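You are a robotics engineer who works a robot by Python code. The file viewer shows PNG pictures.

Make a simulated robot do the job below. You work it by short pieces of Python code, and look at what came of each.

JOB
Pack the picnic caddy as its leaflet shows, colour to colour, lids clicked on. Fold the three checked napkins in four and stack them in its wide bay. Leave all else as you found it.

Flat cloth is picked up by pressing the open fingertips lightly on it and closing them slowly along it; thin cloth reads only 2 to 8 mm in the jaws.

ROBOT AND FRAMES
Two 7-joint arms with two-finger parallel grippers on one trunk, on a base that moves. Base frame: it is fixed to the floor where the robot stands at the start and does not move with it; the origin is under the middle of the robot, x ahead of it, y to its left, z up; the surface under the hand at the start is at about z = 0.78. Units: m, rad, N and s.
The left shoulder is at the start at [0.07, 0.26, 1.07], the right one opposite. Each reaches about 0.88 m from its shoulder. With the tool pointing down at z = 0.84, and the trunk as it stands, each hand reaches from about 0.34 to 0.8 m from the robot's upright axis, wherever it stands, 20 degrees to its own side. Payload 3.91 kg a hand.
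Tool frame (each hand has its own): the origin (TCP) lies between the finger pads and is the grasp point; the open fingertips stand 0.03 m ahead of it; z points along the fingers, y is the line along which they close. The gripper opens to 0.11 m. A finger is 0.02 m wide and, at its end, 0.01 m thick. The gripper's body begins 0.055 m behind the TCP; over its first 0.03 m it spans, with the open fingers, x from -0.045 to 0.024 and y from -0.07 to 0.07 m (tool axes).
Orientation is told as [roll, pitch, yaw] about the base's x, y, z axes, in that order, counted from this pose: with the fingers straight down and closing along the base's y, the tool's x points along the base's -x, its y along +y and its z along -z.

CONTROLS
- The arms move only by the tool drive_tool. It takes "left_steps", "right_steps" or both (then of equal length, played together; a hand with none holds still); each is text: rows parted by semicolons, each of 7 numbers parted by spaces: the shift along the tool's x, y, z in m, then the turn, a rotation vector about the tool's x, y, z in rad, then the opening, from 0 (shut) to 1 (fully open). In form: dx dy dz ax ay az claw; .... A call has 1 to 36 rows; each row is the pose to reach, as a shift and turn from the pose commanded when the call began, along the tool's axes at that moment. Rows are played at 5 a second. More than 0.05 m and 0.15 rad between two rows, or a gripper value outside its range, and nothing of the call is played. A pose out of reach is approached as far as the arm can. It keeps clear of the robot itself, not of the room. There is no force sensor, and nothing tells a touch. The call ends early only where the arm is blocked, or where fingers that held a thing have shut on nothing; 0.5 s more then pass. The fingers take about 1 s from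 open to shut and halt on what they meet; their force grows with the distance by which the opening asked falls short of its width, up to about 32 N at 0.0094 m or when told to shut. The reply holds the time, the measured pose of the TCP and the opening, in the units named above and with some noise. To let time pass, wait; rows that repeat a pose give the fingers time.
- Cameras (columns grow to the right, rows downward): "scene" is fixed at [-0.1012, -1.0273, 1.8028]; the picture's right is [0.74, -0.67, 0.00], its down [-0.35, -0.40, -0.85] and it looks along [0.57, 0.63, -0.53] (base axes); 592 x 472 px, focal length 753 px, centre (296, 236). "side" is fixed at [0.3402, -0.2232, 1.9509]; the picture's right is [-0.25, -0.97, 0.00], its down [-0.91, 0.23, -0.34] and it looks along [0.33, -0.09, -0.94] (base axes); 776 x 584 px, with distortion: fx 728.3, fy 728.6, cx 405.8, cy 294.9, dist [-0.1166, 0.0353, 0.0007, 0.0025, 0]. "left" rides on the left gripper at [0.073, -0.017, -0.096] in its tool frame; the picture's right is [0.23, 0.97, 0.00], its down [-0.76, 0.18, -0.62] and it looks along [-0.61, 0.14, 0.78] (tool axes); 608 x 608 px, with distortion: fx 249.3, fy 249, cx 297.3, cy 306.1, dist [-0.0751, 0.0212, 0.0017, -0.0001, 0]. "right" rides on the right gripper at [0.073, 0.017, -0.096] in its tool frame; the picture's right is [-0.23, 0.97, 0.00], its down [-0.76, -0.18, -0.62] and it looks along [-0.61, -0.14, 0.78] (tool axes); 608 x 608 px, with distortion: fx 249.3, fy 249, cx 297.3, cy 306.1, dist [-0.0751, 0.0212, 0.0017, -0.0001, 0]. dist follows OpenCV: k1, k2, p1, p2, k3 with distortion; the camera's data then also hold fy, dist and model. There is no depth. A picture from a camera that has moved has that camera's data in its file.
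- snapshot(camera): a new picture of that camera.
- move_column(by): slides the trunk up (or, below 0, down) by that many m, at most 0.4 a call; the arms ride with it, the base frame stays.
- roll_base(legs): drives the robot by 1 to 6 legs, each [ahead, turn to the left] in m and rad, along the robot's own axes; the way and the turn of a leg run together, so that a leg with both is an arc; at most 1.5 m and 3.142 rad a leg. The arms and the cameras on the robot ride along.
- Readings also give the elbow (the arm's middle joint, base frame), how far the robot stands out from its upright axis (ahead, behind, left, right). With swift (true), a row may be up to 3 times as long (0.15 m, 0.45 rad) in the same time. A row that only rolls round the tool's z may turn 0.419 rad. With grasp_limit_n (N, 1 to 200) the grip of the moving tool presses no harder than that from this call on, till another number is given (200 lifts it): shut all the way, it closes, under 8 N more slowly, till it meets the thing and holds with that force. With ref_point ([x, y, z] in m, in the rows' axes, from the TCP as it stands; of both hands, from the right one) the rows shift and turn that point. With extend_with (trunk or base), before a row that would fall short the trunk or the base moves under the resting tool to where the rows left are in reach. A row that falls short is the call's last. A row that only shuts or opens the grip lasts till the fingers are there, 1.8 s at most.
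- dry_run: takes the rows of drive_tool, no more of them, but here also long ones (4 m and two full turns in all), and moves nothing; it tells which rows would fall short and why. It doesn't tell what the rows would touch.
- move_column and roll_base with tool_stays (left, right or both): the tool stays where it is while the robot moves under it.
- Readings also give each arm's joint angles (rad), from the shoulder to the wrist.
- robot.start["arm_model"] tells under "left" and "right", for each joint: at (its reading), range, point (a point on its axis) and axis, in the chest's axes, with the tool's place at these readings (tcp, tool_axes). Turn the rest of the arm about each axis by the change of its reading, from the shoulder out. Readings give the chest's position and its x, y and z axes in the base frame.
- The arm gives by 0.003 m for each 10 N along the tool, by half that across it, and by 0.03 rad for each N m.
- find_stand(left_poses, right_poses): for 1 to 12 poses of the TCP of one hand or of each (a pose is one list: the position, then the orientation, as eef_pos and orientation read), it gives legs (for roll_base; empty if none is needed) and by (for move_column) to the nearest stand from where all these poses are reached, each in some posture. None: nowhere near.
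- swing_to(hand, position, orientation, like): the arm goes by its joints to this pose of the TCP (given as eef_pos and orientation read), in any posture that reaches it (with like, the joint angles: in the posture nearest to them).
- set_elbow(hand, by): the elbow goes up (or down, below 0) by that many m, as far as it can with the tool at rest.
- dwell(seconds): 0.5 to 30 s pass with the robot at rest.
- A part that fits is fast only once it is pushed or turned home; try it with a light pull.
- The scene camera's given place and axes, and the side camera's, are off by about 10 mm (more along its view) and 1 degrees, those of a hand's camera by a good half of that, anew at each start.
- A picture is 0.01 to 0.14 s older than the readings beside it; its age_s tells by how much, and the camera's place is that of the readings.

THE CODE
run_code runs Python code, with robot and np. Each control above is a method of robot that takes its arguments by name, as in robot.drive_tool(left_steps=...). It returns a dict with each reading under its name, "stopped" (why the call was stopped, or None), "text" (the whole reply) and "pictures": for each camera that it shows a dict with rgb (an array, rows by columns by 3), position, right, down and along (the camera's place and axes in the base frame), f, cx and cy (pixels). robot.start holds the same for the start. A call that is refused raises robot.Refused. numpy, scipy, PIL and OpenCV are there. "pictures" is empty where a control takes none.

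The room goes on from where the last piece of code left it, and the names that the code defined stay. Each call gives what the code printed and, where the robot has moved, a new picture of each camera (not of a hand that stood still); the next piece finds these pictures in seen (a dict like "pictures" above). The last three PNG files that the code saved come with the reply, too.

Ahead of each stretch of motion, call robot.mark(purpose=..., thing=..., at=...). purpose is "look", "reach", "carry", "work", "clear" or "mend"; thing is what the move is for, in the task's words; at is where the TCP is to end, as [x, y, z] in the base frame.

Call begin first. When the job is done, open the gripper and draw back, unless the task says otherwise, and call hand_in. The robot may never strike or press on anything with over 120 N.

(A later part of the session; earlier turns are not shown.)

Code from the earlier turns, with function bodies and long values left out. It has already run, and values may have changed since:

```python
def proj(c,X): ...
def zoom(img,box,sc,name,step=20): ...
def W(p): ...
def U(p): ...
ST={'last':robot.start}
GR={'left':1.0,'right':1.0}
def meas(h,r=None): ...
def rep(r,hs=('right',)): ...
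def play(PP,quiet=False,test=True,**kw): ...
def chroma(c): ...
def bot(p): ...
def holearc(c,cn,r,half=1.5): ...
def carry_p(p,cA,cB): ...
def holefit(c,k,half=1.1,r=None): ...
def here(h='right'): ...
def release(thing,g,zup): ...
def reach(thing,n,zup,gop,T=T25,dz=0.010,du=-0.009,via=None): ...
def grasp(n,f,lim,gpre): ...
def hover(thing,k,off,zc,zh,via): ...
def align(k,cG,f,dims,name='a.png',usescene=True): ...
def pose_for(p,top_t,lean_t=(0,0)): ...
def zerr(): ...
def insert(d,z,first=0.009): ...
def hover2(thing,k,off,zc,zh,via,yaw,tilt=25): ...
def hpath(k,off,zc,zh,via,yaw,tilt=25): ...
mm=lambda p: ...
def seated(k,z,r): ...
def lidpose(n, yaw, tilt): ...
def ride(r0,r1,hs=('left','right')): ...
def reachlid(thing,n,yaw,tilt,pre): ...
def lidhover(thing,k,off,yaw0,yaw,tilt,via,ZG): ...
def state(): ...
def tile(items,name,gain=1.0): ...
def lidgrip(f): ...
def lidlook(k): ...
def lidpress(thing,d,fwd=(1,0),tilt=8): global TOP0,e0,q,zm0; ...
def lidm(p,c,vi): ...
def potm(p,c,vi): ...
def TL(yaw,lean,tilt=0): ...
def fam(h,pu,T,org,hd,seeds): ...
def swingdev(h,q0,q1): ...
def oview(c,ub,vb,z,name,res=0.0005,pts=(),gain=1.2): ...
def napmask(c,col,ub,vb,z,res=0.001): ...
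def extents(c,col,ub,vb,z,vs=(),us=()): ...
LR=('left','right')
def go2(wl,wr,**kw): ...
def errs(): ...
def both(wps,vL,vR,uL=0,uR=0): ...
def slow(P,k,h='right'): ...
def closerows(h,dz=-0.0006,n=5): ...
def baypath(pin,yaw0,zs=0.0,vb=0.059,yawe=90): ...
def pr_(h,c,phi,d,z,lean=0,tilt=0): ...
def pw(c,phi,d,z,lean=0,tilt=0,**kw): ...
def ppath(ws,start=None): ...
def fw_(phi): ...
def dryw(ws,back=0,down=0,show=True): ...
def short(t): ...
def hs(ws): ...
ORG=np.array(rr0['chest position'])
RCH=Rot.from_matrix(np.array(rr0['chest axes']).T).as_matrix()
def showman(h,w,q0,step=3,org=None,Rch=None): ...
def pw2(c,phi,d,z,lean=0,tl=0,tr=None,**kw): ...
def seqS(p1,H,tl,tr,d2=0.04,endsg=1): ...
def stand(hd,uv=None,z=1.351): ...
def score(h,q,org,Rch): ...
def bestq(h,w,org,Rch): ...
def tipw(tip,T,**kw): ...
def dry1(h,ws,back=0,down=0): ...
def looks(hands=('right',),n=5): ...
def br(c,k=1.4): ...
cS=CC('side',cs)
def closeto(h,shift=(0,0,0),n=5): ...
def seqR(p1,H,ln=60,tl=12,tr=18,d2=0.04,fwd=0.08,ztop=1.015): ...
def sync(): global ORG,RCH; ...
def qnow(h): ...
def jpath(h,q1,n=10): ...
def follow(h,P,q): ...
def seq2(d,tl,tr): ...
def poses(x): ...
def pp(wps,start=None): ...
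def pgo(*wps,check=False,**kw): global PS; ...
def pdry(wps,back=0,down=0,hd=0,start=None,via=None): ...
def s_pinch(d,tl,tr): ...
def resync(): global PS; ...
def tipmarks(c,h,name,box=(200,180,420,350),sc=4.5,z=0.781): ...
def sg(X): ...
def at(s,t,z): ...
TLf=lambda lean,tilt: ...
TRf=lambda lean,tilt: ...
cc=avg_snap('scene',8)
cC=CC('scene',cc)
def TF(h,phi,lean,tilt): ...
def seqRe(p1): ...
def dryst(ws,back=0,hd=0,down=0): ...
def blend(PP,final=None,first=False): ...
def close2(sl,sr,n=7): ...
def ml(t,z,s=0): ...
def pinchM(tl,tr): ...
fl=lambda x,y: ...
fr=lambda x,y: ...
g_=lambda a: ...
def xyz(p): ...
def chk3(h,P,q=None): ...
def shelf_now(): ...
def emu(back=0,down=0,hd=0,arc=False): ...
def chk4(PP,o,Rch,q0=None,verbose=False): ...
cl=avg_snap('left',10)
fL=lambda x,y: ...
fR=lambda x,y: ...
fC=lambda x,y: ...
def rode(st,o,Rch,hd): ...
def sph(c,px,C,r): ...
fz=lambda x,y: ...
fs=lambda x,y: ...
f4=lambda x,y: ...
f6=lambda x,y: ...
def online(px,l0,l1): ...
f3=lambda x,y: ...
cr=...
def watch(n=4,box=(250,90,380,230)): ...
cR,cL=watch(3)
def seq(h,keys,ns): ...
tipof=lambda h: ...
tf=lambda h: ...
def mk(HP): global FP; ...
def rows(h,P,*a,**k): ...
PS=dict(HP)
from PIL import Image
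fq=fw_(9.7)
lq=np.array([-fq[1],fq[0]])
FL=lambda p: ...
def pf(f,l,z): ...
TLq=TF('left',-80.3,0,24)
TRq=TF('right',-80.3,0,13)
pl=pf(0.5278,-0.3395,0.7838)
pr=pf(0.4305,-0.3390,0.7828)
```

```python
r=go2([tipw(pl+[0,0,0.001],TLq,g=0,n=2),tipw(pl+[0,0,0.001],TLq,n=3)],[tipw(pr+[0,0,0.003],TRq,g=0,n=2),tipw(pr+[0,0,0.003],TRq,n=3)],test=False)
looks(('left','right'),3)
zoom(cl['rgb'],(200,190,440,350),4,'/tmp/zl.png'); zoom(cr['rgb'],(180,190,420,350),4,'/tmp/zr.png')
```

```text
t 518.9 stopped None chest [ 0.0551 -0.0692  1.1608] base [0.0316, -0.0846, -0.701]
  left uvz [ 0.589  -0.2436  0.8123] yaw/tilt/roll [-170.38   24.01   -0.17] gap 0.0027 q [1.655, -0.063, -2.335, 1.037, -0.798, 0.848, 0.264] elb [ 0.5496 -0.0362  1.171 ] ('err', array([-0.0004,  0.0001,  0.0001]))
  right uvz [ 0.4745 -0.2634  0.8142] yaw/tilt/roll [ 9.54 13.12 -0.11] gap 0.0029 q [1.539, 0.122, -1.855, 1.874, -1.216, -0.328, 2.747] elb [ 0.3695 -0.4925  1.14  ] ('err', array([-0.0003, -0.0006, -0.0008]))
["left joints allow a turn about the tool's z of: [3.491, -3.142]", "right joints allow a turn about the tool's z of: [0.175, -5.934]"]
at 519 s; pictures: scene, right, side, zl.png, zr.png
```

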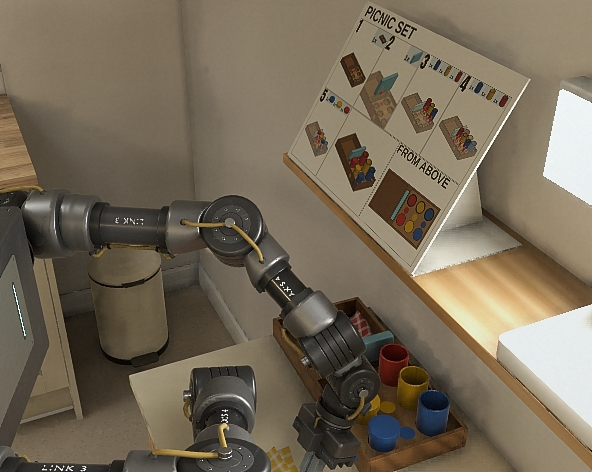

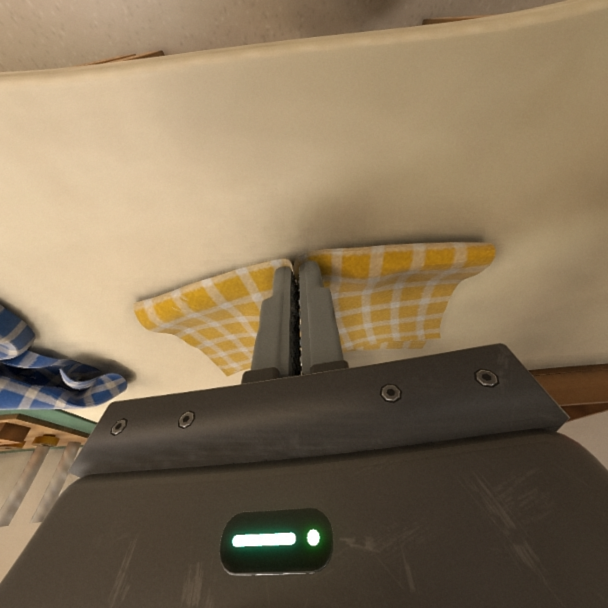

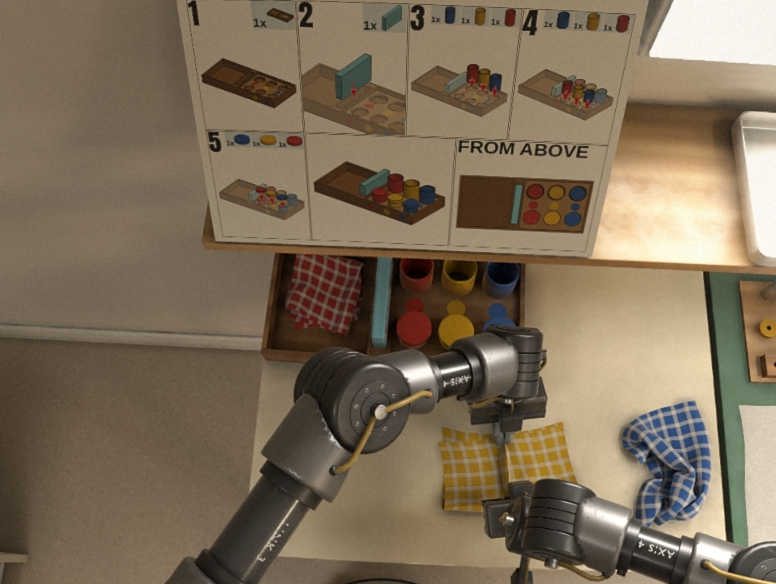

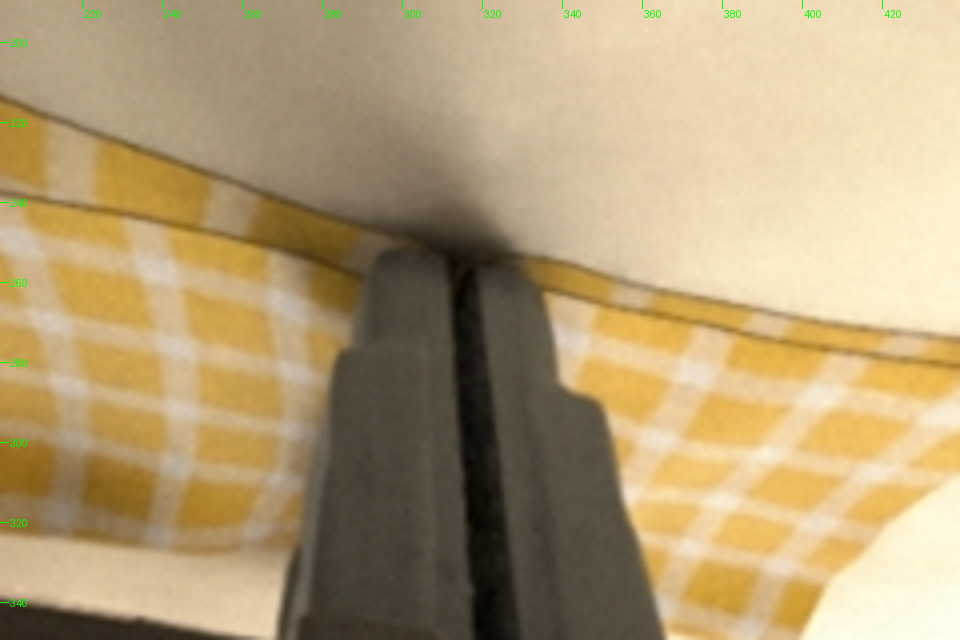

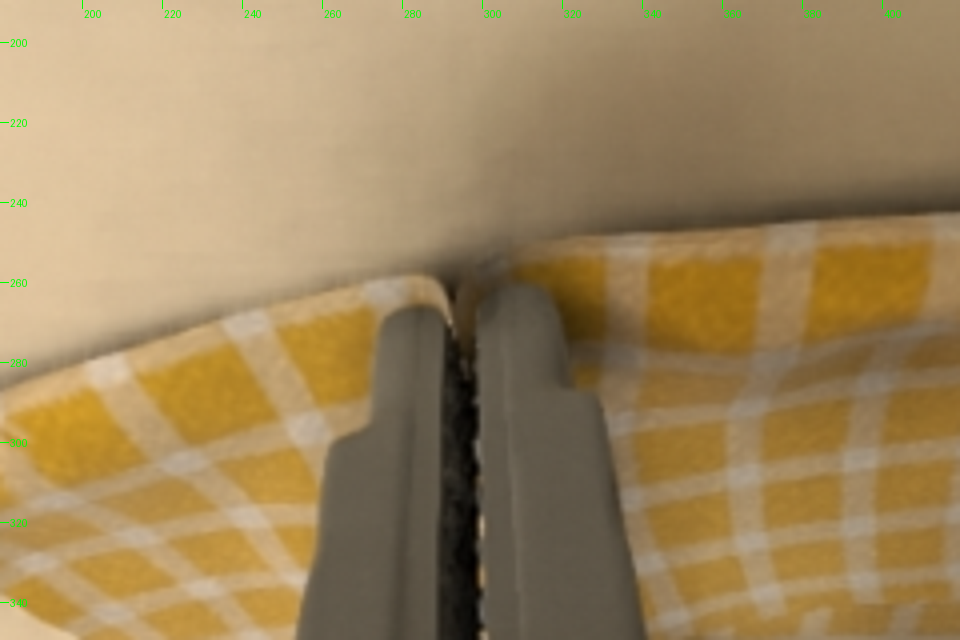

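```python
resync(); PS['g']=0
for h in LR: GR[h]=0
robot.mark(purpose='work',thing='yellow napkin: second fold',at=list(W([0.529,-0.254,0.88])))
r=pgo(dict(z=0.85,d=0.0475,tl=21,s=0.012),check=True)
looks(('left','right'),3)
zoom(cl['rgb'],(170,130,470,380),3,'/tmp/zl.png'); zoom(cr['rgb'],(150,130,450,380),3,'/tmp/zr.png')
```

```text
{'u': 0.5291, 'v': -0.2539, 'phi': -80.3986, 'd': 0.0486, 'z': 0.7849, 'lean': -0.0238, 'tl': 24.01, 'tr': 13.119, 'g': 0.056} res 0.0002
rows 7 bad [] margin 0.32 shelf 0.041 elbow z 1.17
rows 7 bad [] margin 0.15 shelf 0.226 elbow z 1.16
dry(7): every row is in reach
t 520.9 stopped None chest [ 0.0554 -0.0693  1.1608] base [0.0316, -0.0846, -0.701]
  left uvz [ 0.5868 -0.2438  0.8771] yaw/tilt/roll [-170.27   20.91    0.  ] gap 0.0027 q [1.785, -0.017, -2.238, 1.18, -0.895, 0.794, 0.297] elb [ 0.5518 -0.0207  1.223 ] ('err', array([ 0.0002,  0.0004, -0.0009]))
  right uvz [ 0.4761 -0.2624  0.8798] yaw/tilt/roll [ 9.6  13.12 -0.11] gap 0.0029 q [1.714, 0.119, -1.84, 1.955, -1.218, -0.182, 2.841] elb [ 0.368  -0.4909  1.207 ] ('err', array([0.0005, 0.0006, 0.0006]))
["left joints allow a turn about the tool's z of: [3.491, -2.967]", "right joints allow a turn about the tool's z of: [0.175, -5.934]"]
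at 521 s; pictures: scene, right, left, side, zl.png, zr.png
```

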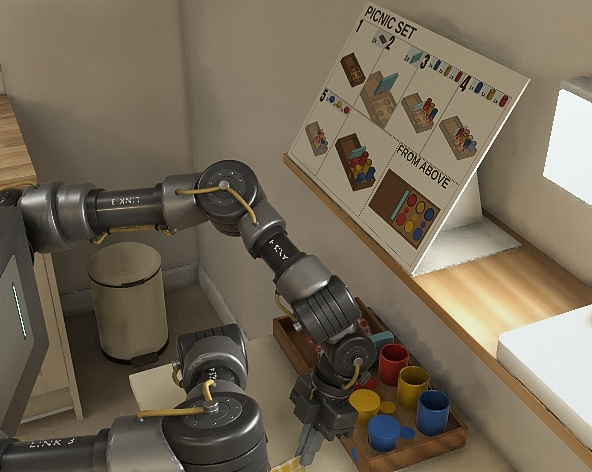

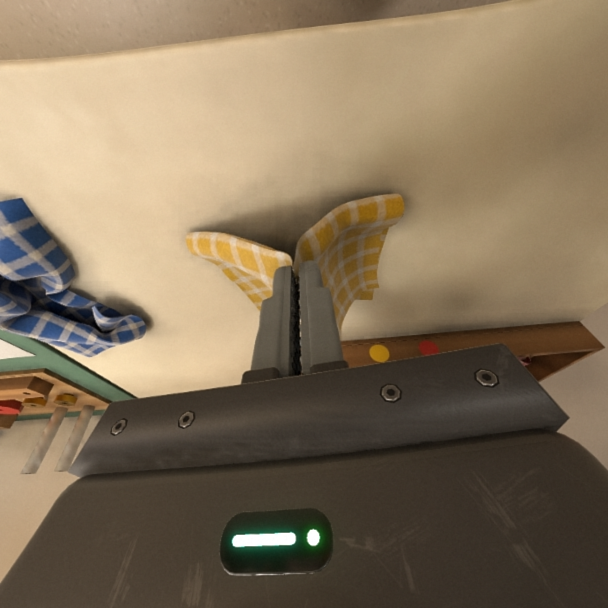

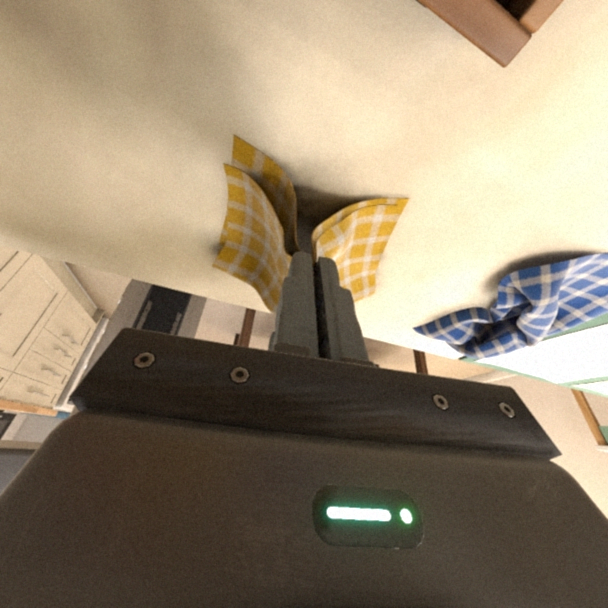

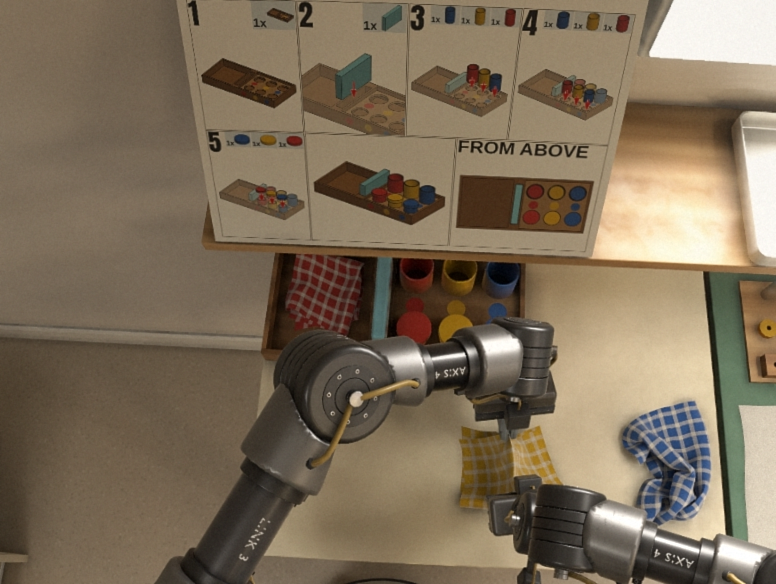

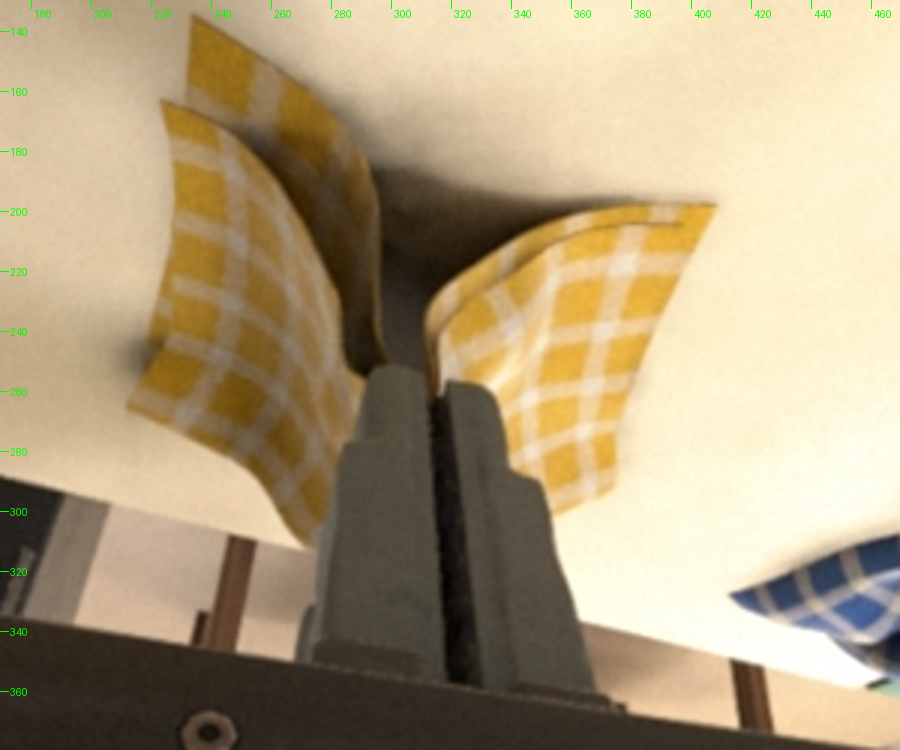

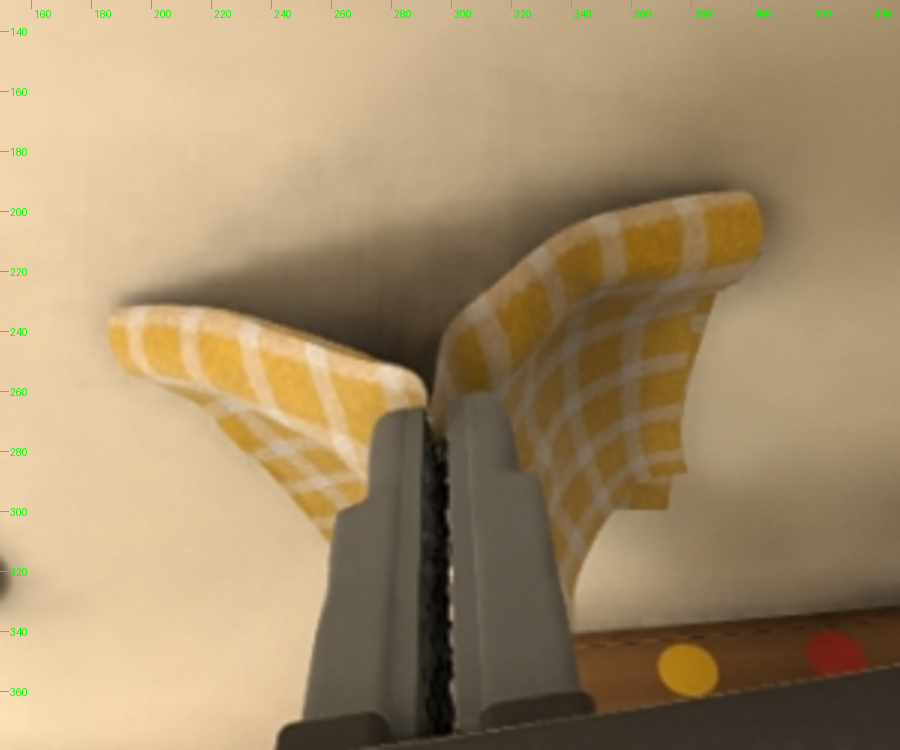

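```python
w1=[dict(c=(0.522,-0.251),z=0.893,phi=-72,tl=16,tr=10,lean=2,r=0.5,s=0.015),dict(c=(0.528,-0.218),z=0.928,phi=-32,lean=22,tl=13,tr=2,s=0.025)]
PP,st=pp(w1); q1=chk4(PP,ORG,RCH); print(pdry(w1))
o,Rch=emu(back=-0.06,hd=32,arc=True); st2=rode(st,o,Rch,32); print({k:round(float(v),3) for k,v in st2.items()},U(o))
vb=0.064
w2=[dict(c=(0.665,vb),z=0.897,phi=0,lean=27,r=0.4,s=0.015),dict(c=(0.735,vb),z=0.862,lean=28,r=0.4,s=0.015),dict(c=(0.785,vb),z=0.845,lean=28,r=0.4,s=0.012),dict(c=(0.822,vb),z=0.815,lean=25,tr=0,s=0.01),
    dict(c=(0.830,vb),g=0.02,lean=26),dict(c=(0.848,vb),z=0.824,lean=30),dict(c=(0.852,vb),z=0.845,lean=34),dict(c=(0.80,vb),z=0.858,lean=34),dict(c=(0.69,vb),z=0.875,lean=26)]
PP2,_=pp(w2,st2); chk4(PP2,o,Rch,q1,verbose=True)
```

```text
left bad [] margin 0.36 shelf 0.042 at 0/12
right bad [] margin 0.17 shelf 0.220 at 6/12
(12/12) OK
{'u': 0.595, 'v': 0.049, 'phi': 0.0, 'd': 0.048, 'z': 0.928, 'lean': 22.0, 'tl': 13.0, 'tr': 2.0, 'g': 0.0} [ 0.1151 -0.0753  1.1608]
l 0 [ 1.9   0.43 -1.92  2.13 -0.98 -0.22  1.44] [0.449 0.383 1.266] 0.143
l 4 [ 1.8   0.44 -1.91  1.96 -0.93 -0.27  1.24] [0.456 0.387 1.231] 0.106
l 8 [ 1.69  0.41 -1.87  1.74 -0.89 -0.27  1.05] [0.468 0.378 1.194] 0.070
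l 12 [ 1.61  0.35 -1.82  1.51 -0.87 -0.22  0.89] [0.48  0.358 1.166] 0.045
l 16 [ 1.55  0.27 -1.78  1.27 -0.86 -0.14  0.75] [0.491 0.33  1.145] 0.034
l 20 [ 1.5   0.17 -1.77  1.   -0.87 -0.03  0.62] [0.502 0.294 1.127] 0.041
l 24 [ 1.48  0.16 -1.74  0.95 -0.83 -0.07  0.56] [0.503 0.29  1.121] 0.043
l 28 [ 1.48  0.21 -1.68  1.04 -0.8  -0.17  0.53] [0.498 0.306 1.122] 0.036
l 32 [ 1.48  0.33 -1.63  1.37 -0.88 -0.32  0.67] [0.481 0.351 1.126] 0.042
l 36 [ 1.57  0.42 -1.68  1.68 -1.01 -0.32  0.95] [0.468 0.381 1.157] 0.063
left bad [] margin 0.38 shelf 0.034 at 16/39
r 0 [ 2.08 -0.11 -2.05  1.96 -1.11 -0.06  2.19] [ 0.546 -0.192  1.33 ] 0.096
r 4 [ 1.97 -0.11 -2.08  1.78 -1.13 -0.14  2.03] [ 0.562 -0.19   1.293] 0.080
r 8 [ 1.86 -0.08 -2.08  1.59 -1.13 -0.2   1.84] [ 0.579 -0.198  1.252] 0.063
r 12 [ 1.75 -0.05 -2.05  1.38 -1.11 -0.23  1.63] [ 0.589 -0.205  1.214] 0.035
r 16 [ 1.66 -0.06 -2.    1.15 -1.11 -0.21  1.42] [ 0.59  -0.2    1.181] 0.017
r 20 [ 1.57 -0.13 -1.96  0.85 -1.11 -0.16  1.2 ] [ 0.582 -0.177  1.148] 0.021
r 24 [ 1.54 -0.13 -1.89  0.79 -1.1  -0.26  1.12] [ 0.582 -0.177  1.139] 0.021
r 28 [ 1.54 -0.09 -1.8   0.87 -1.12 -0.42  1.12] [ 0.587 -0.191  1.143] 0.010
r 32 [ 1.65 -0.06 -1.93  1.2  -1.19 -0.38  1.45] [ 0.591 -0.201  1.18 ] 0.019
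r 36 [ 1.83 -0.1  -2.08  1.52 -1.16 -0.2   1.8 ] [ 0.579 -0.19   1.241] 0.063
right bad [] margin 0.27 shelf 0.009 at 29/39
at 521 s; pictures: scene, side
```

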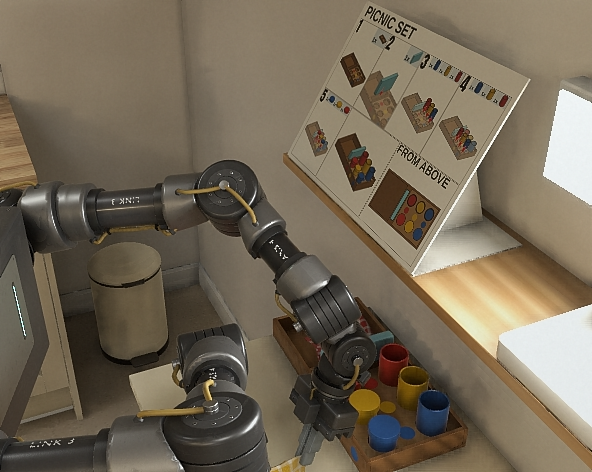

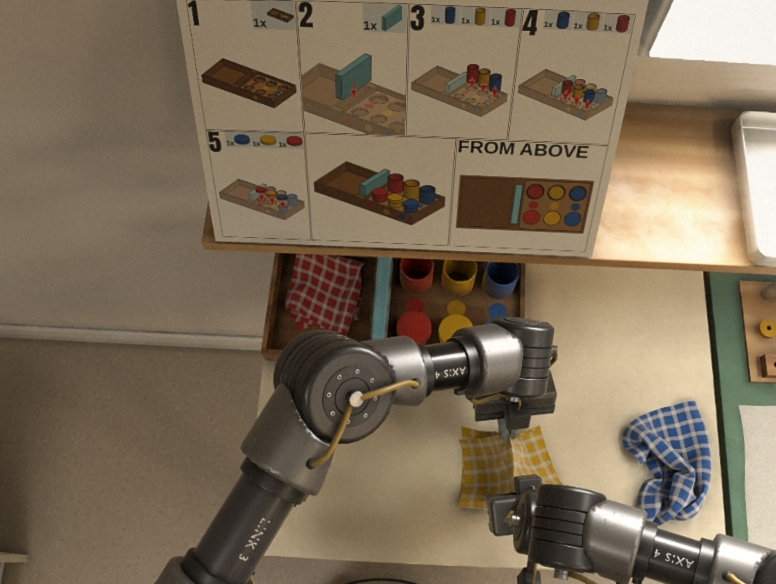

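```python
robot.mark(purpose='carry',thing='yellow napkin',at=list(W([0.53,-0.218,0.955])))
r=pgo(*w1)
looks(('left','right'),3)
zoom(cl['rgb'],(170,80,470,380),3,'/tmp/zl.png'); zoom(cr['rgb'],(150,80,450,380),3,'/tmp/zr.png'); print(shelf_now())
```

```text
dry(12): every row is in reach
t 523.7 stopped None chest [ 0.0554 -0.069   1.1609] base [0.0316, -0.0846, -0.701]
  left uvz [ 0.5472 -0.1653  0.9543] yaw/tilt/roll [-126.88   12.09   22.92] gap 0.0027 q [1.936, 0.421, -1.951, 2.161, -0.951, -0.22, 1.475] elb [0.5781 0.1409 1.278 ] ('err', array([-0.0003,  0.0009, -0.0008]))
  right uvz [ 0.4937 -0.2523  0.9559] yaw/tilt/roll [ 58.81   1.72 -21.89] gap 0.0029 q [2.035, -0.084, -1.963, 1.965, -1.199, -0.059, 2.183] elb [ 0.3623 -0.4074  1.318 ] ('err', array([0.001 , 0.0009, 0.0001]))
["left joints allow a turn about the tool's z of: [4.538, -1.571]", "right joints allow a turn about the tool's z of: [0.873, -5.236]"]
{'left': 0.064, 'right': 0.229}
at 526 s; pictures: scene, right, left, side, zl.png, zr.png
```

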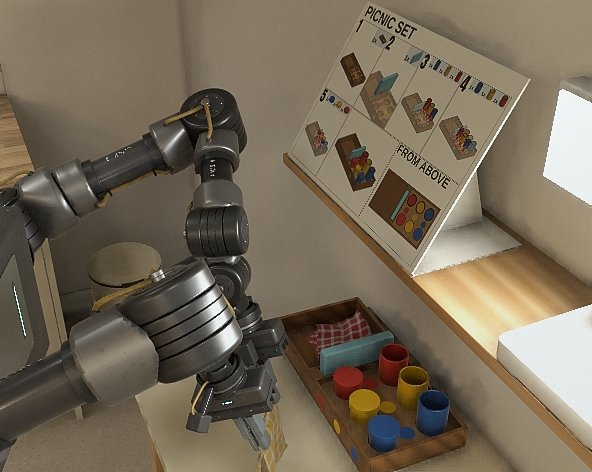

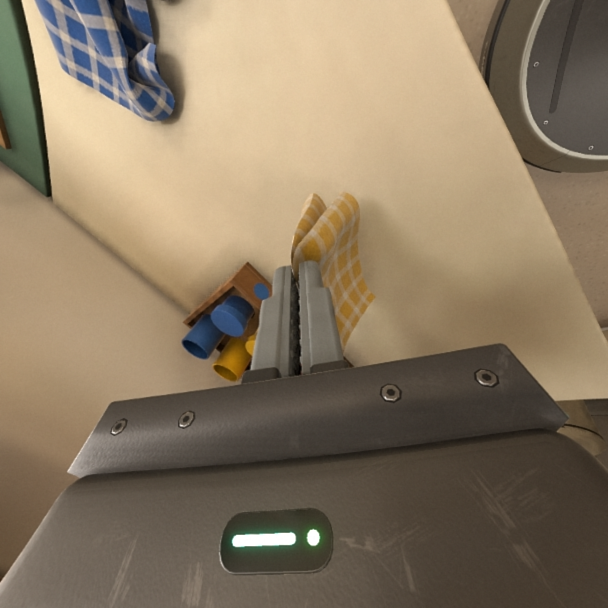

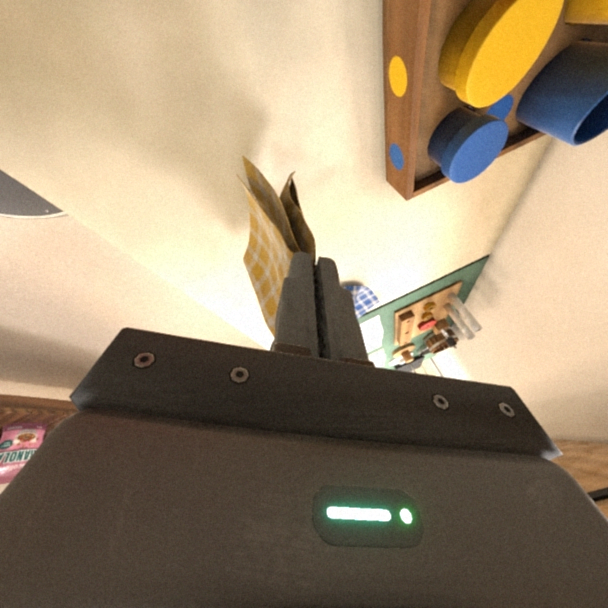

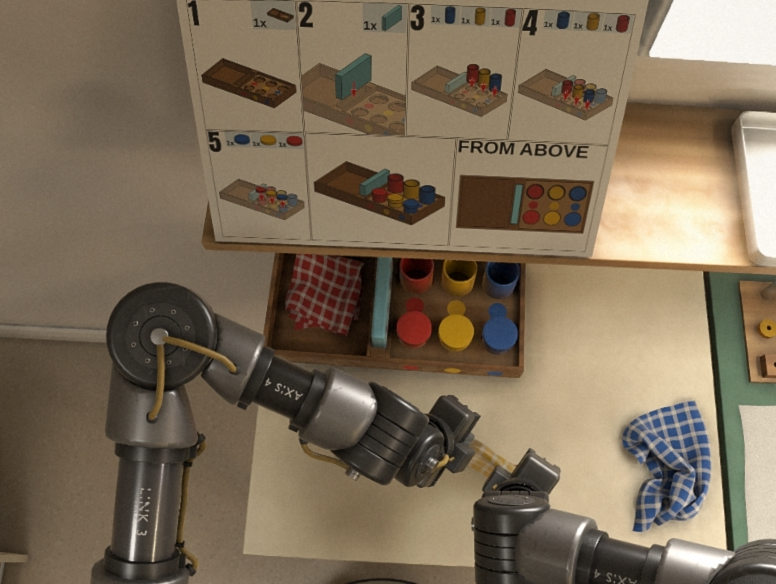

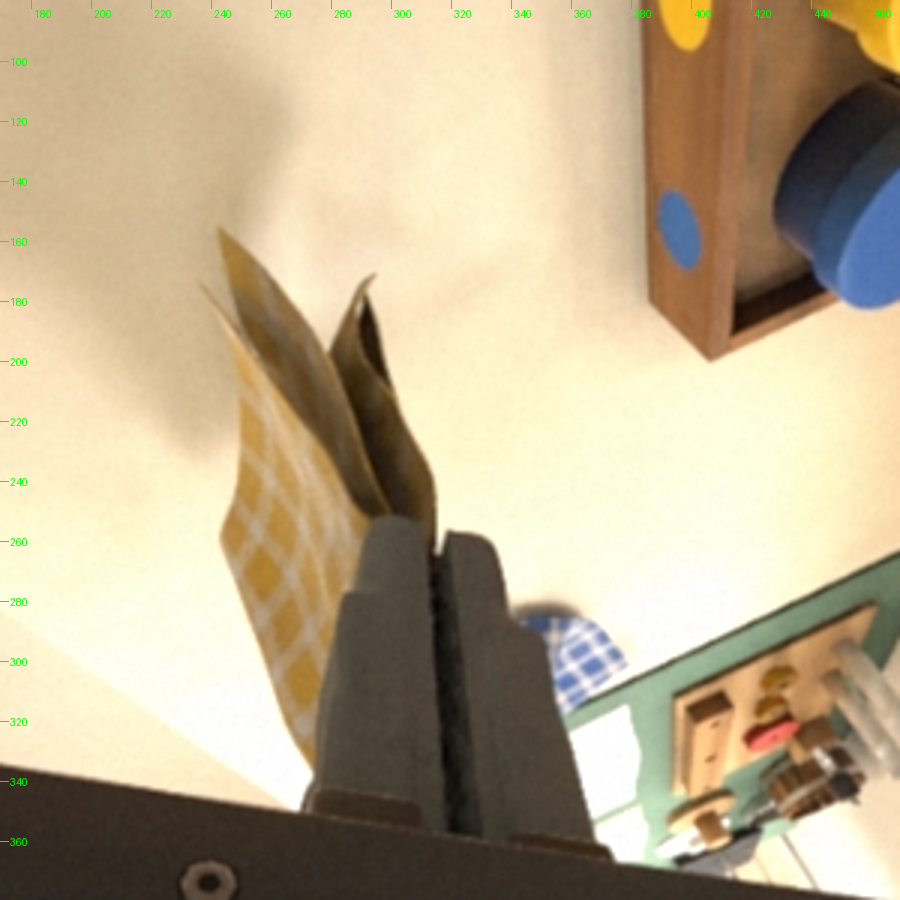

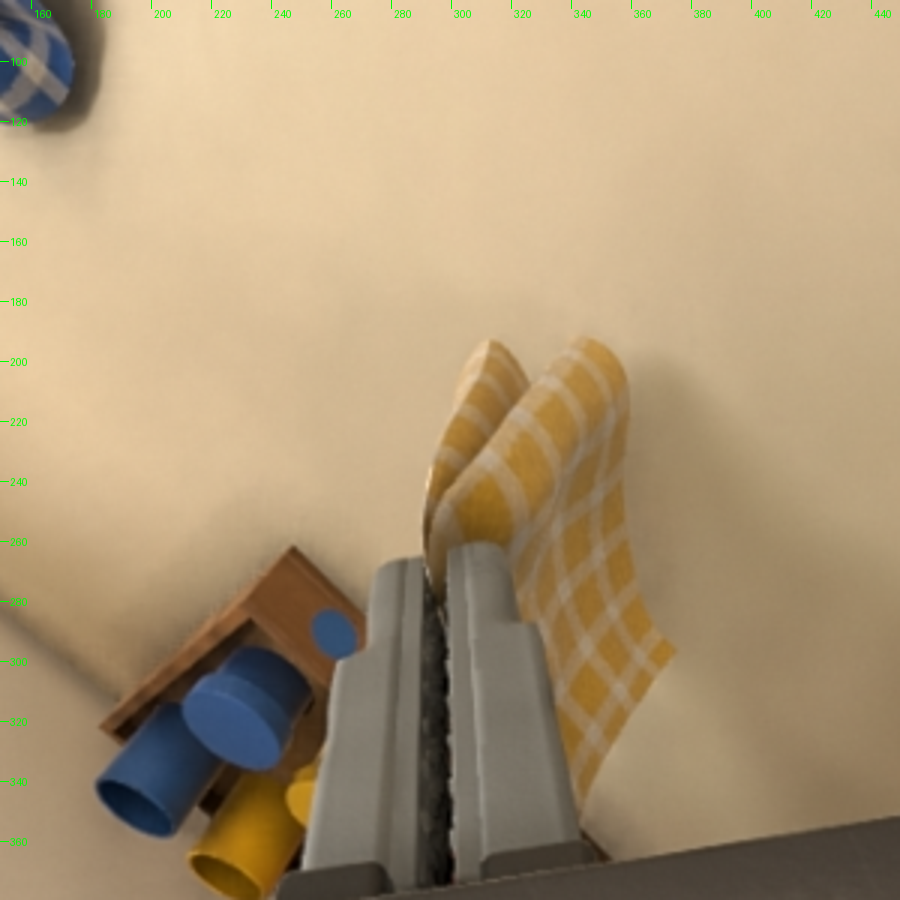

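```python
robot.mark(purpose='carry',thing='yellow napkin',at=list(W([0.585,0.049,0.955])))
o,Rch=emu(back=-0.06,hd=32,arc=True); st2=rode(PS,o,Rch,32)
r=robot.roll_base(legs=[[0.06,float(np.radians(32))]]); ST['last']=r; print(r['stopped']); PS=dict(st2); resync(); PS['g']=0
for h in LR: GR[h]=0
rep(r,LR); print(shelf_now())
looks(('left','right'),4)
oview(cS,(0.66,0.90),(-0.08,0.18),0.80,'/tmp/o.png',res=0.0004)
oview(cL,(0.66,0.90),(-0.08,0.18),0.795,'/tmp/ol.png',res=0.0004);oview(cC,(0.66,0.90),(-0.08,0.18),0.80,'/tmp/oc.png',res=0.0004)
```

```text
None
{'u': 0.5953, 'v': 0.0475, 'phi': -0.1032, 'd': 0.0473, 'z': 0.9271, 'lean': 22.0444, 'tl': 13.148, 'tr': 1.6884, 'g': 0.0} res 0.0007
t 527.9 stopped None chest [ 0.1152 -0.0749  1.1608] base [0.0854, -0.1088, -0.148]
  left uvz [0.5841 0.1017 0.9534] yaw/tilt/roll [-95.25  12.09  22.8 ] gap 0.0027 q [1.934, 0.421, -1.95, 2.159, -0.951, -0.22, 1.473] elb [0.4489 0.377  1.277 ] ('err', array([0., 0., 0.]))
  right uvz [ 0.5842 -0.0006  0.9556] yaw/tilt/roll [ 90.44   1.6  -21.83] gap 0.0029 q [2.033, -0.084, -1.963, 1.965, -1.203, -0.058, 2.185] elb [ 0.554  -0.2013  1.318 ] ('err', array([0., 0., 0.]))
{'left': 0.149, 'right': 0.088}
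at 529 s; pictures: scene, right, left, side, o.png, ol.png, oc.png
```

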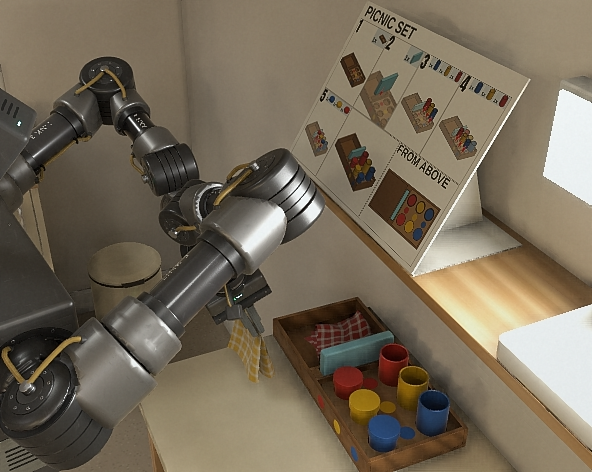

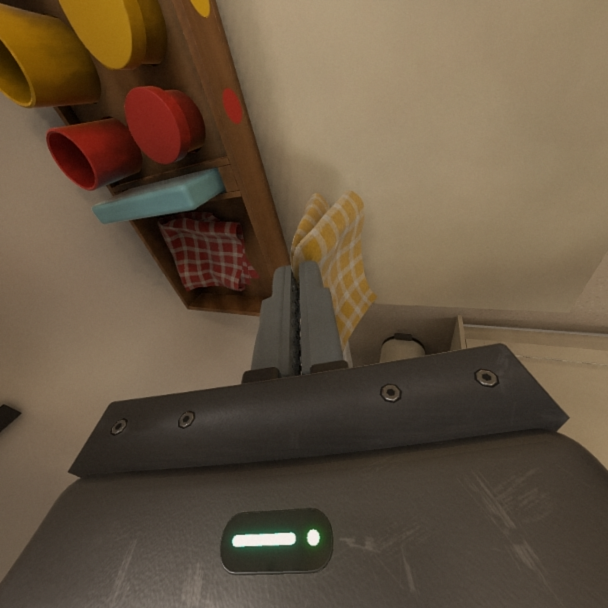

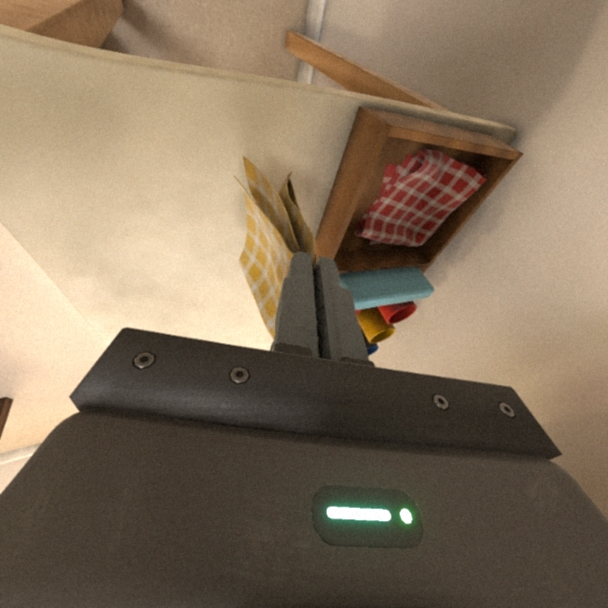

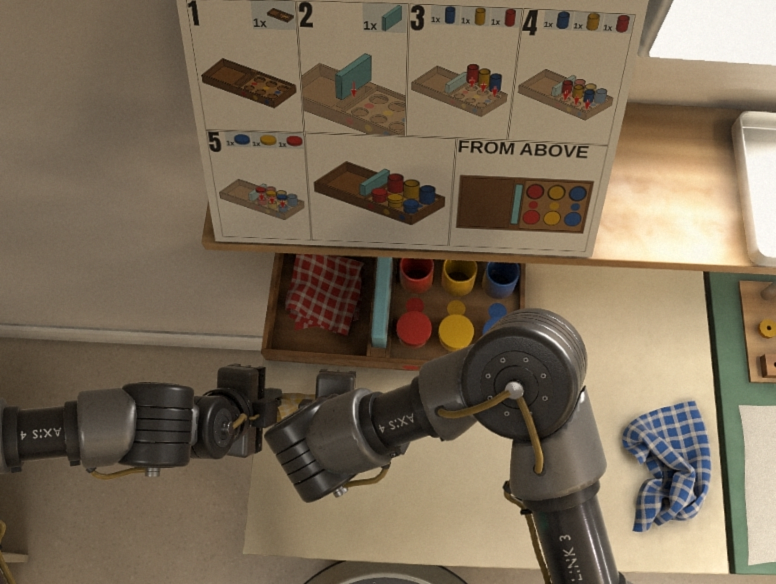

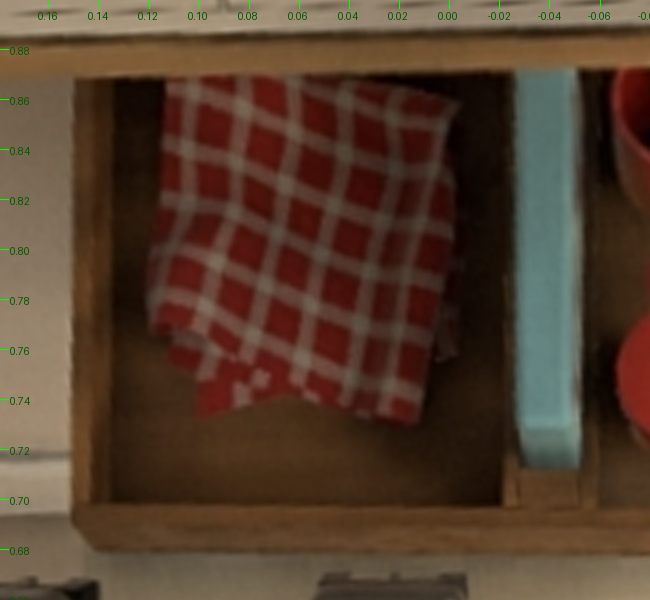

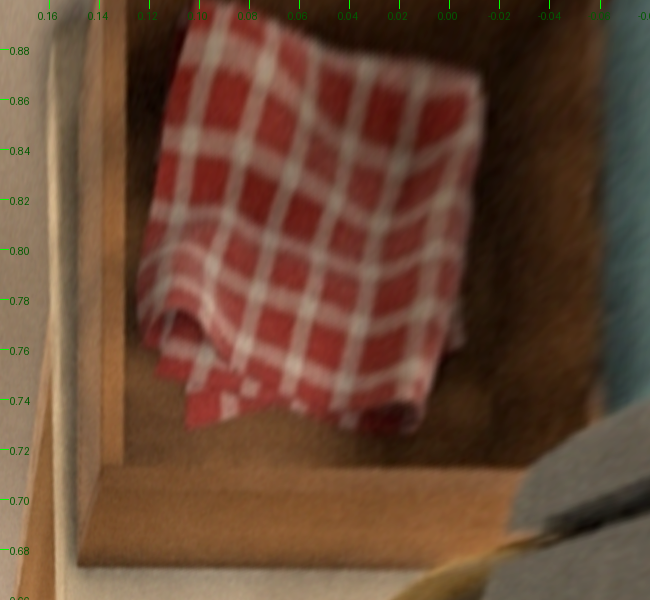

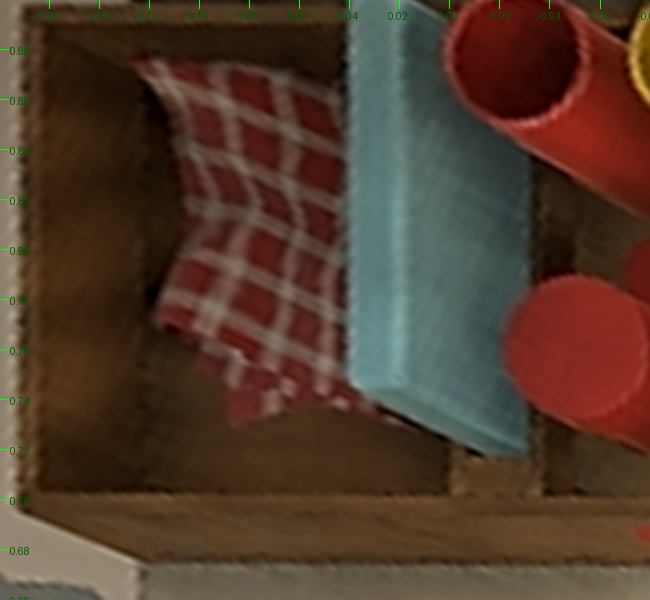

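```python
vb=0.060
w2=[dict(c=(0.665,vb),z=0.897,phi=-2,lean=28,r=0.4,s=0.015),dict(c=(0.735,vb),z=0.862,lean=31,r=0.4,s=0.015),dict(c=(0.785,vb),z=0.845,lean=31,r=0.4,s=0.012),dict(c=(0.821,vb),z=0.816,lean=26,tr=1,s=0.01)]
w3=[dict(c=(0.829,vb),g=0.02,lean=27),dict(c=(0.851,vb),z=0.825,lean=32),dict(c=(0.856,vb),z=0.846,lean=38),dict(c=(0.80,vb),z=0.858,lean=38),dict(c=(0.69,vb),z=0.875,lean=28)]
PP2,_=pp(w2+w3); chk4(PP2,ORG,RCH,verbose=True); print(pdry(w2+w3))
```

```text
l 0 [ 1.92  0.43 -1.94  2.13 -0.95 -0.22  1.44] [0.451 0.38  1.27 ] 0.142
l 4 [ 1.79  0.45 -1.91  1.97 -0.91 -0.29  1.2 ] [0.457 0.389 1.228] 0.107
l 8 [ 1.67  0.43 -1.85  1.77 -0.87 -0.3   1.  ] [0.467 0.383 1.188] 0.075
l 12 [ 1.58  0.38 -1.79  1.55 -0.84 -0.28  0.83] [0.477 0.366 1.157] 0.055
l 16 [ 1.52  0.3  -1.75  1.31 -0.84 -0.19  0.69] [0.489 0.339 1.137] 0.042
l 20 [ 1.49  0.18 -1.75  1.02 -0.86 -0.04  0.58] [0.502 0.298 1.123] 0.043
l 24 [ 1.47  0.17 -1.72  0.97 -0.8  -0.08  0.51] [0.502 0.294 1.117] 0.047
l 28 [ 1.45  0.24 -1.65  1.09 -0.74 -0.22  0.46] [0.495 0.317 1.111] 0.049
l 32 [ 1.44  0.37 -1.59  1.42 -0.82 -0.39  0.59] [0.476 0.362 1.111] 0.058
l 36 [ 1.53  0.44 -1.64  1.71 -1.   -0.37  0.89] [0.465 0.387 1.143] 0.070
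left bad [] margin 0.38 shelf 0.041 at 18/39
r 0 [ 2.07 -0.11 -2.04  1.95 -1.12 -0.06  2.19] [ 0.546 -0.192  1.327] 0.096
r 4 [ 1.98 -0.13 -2.09  1.79 -1.14 -0.15  2.08] [ 0.558 -0.185  1.294] 0.084
r 8 [ 1.86 -0.11 -2.1   1.61 -1.15 -0.23  1.91] [ 0.574 -0.19   1.254] 0.068
r 12 [ 1.75 -0.08 -2.07  1.42 -1.14 -0.28  1.71] [ 0.585 -0.199  1.215] 0.047
r 16 [ 1.66 -0.07 -2.01  1.19 -1.12 -0.27  1.49] [ 0.589 -0.2    1.181] 0.025
r 20 [ 1.57 -0.11 -1.95  0.91 -1.11 -0.2   1.26] [ 0.585 -0.186  1.15 ] 0.022
r 24 [ 1.54 -0.11 -1.88  0.85 -1.1  -0.31  1.17] [ 0.584 -0.186  1.139] 0.023
r 28 [ 1.53 -0.06 -1.79  0.95 -1.11 -0.52  1.17] [ 0.589 -0.201  1.138] 0.019
r 32 [ 1.64 -0.05 -1.93  1.26 -1.2  -0.49  1.53] [ 0.591 -0.205  1.176] 0.032
r 36 [ 1.83 -0.11 -2.09  1.56 -1.17 -0.25  1.87] [ 0.577 -0.19   1.242] 0.065
right bad [] margin 0.25 shelf 0.019 at 29/39
(36/39) OK
at 529 s; pictures: scene, side
```

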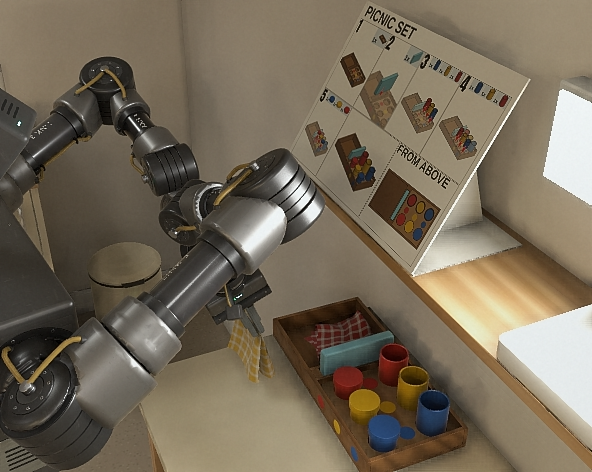

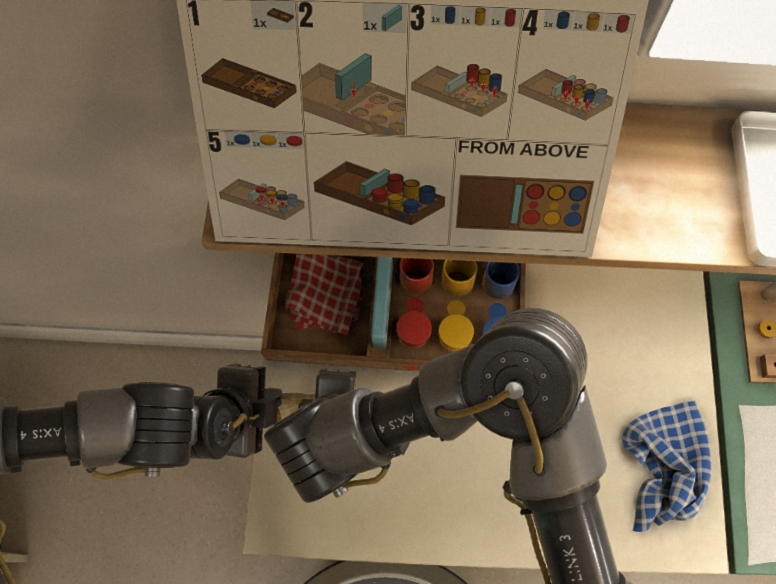

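```python
robot.mark(purpose='carry',thing='yellow napkin',at=list(W([0.808,0.06,0.843])))
r=pgo(w2[0],w2[1],dict(w2[2],r=0)); print(shelf_now())
looks(('left','right'),3)
Image.fromarray(np.hstack([g_(cl['rgb']),g_(cr['rgb'])]).astype(np.uint8)).save('/tmp/h.png')
zoom(g_(cc['rgb']).astype(np.uint8),(250,260,420,410),5,'/tmp/zc.png')
```

```text
dry(16): every row is in reach
t 533.0 stopped None chest [ 0.1147 -0.0754  1.1603] base [0.0854, -0.1088, -0.148]
  left uvz [0.7711 0.1141 0.8703] yaw/tilt/roll [-98.69  11.12  31.68] gap 0.0027 q [1.656, 0.288, -2.002, 1.415, -0.672, -0.148, 0.866] elb [0.4896 0.337  1.179 ] ('err', array([-0.0008, -0.0005,  0.0003]))
  right uvz [0.7673 0.0118 0.871 ] yaw/tilt/roll [ 88.61   1.38 -30.83] gap 0.0029 q [1.759, -0.11, -2.176, 1.29, -1.025, -0.192, 1.646] elb [ 0.5815 -0.1889  1.213 ] ('err', array([-0.0006, -0.0005,  0.0003]))
["left joints allow a turn about the tool's z of: [4.189, -2.967]", "right joints allow a turn about the tool's z of: [1.745, -4.887]"]
{'left': 0.046, 'right': 0.034}
at 533 s; pictures: scene, right, left, side, h.png, zc.png
```

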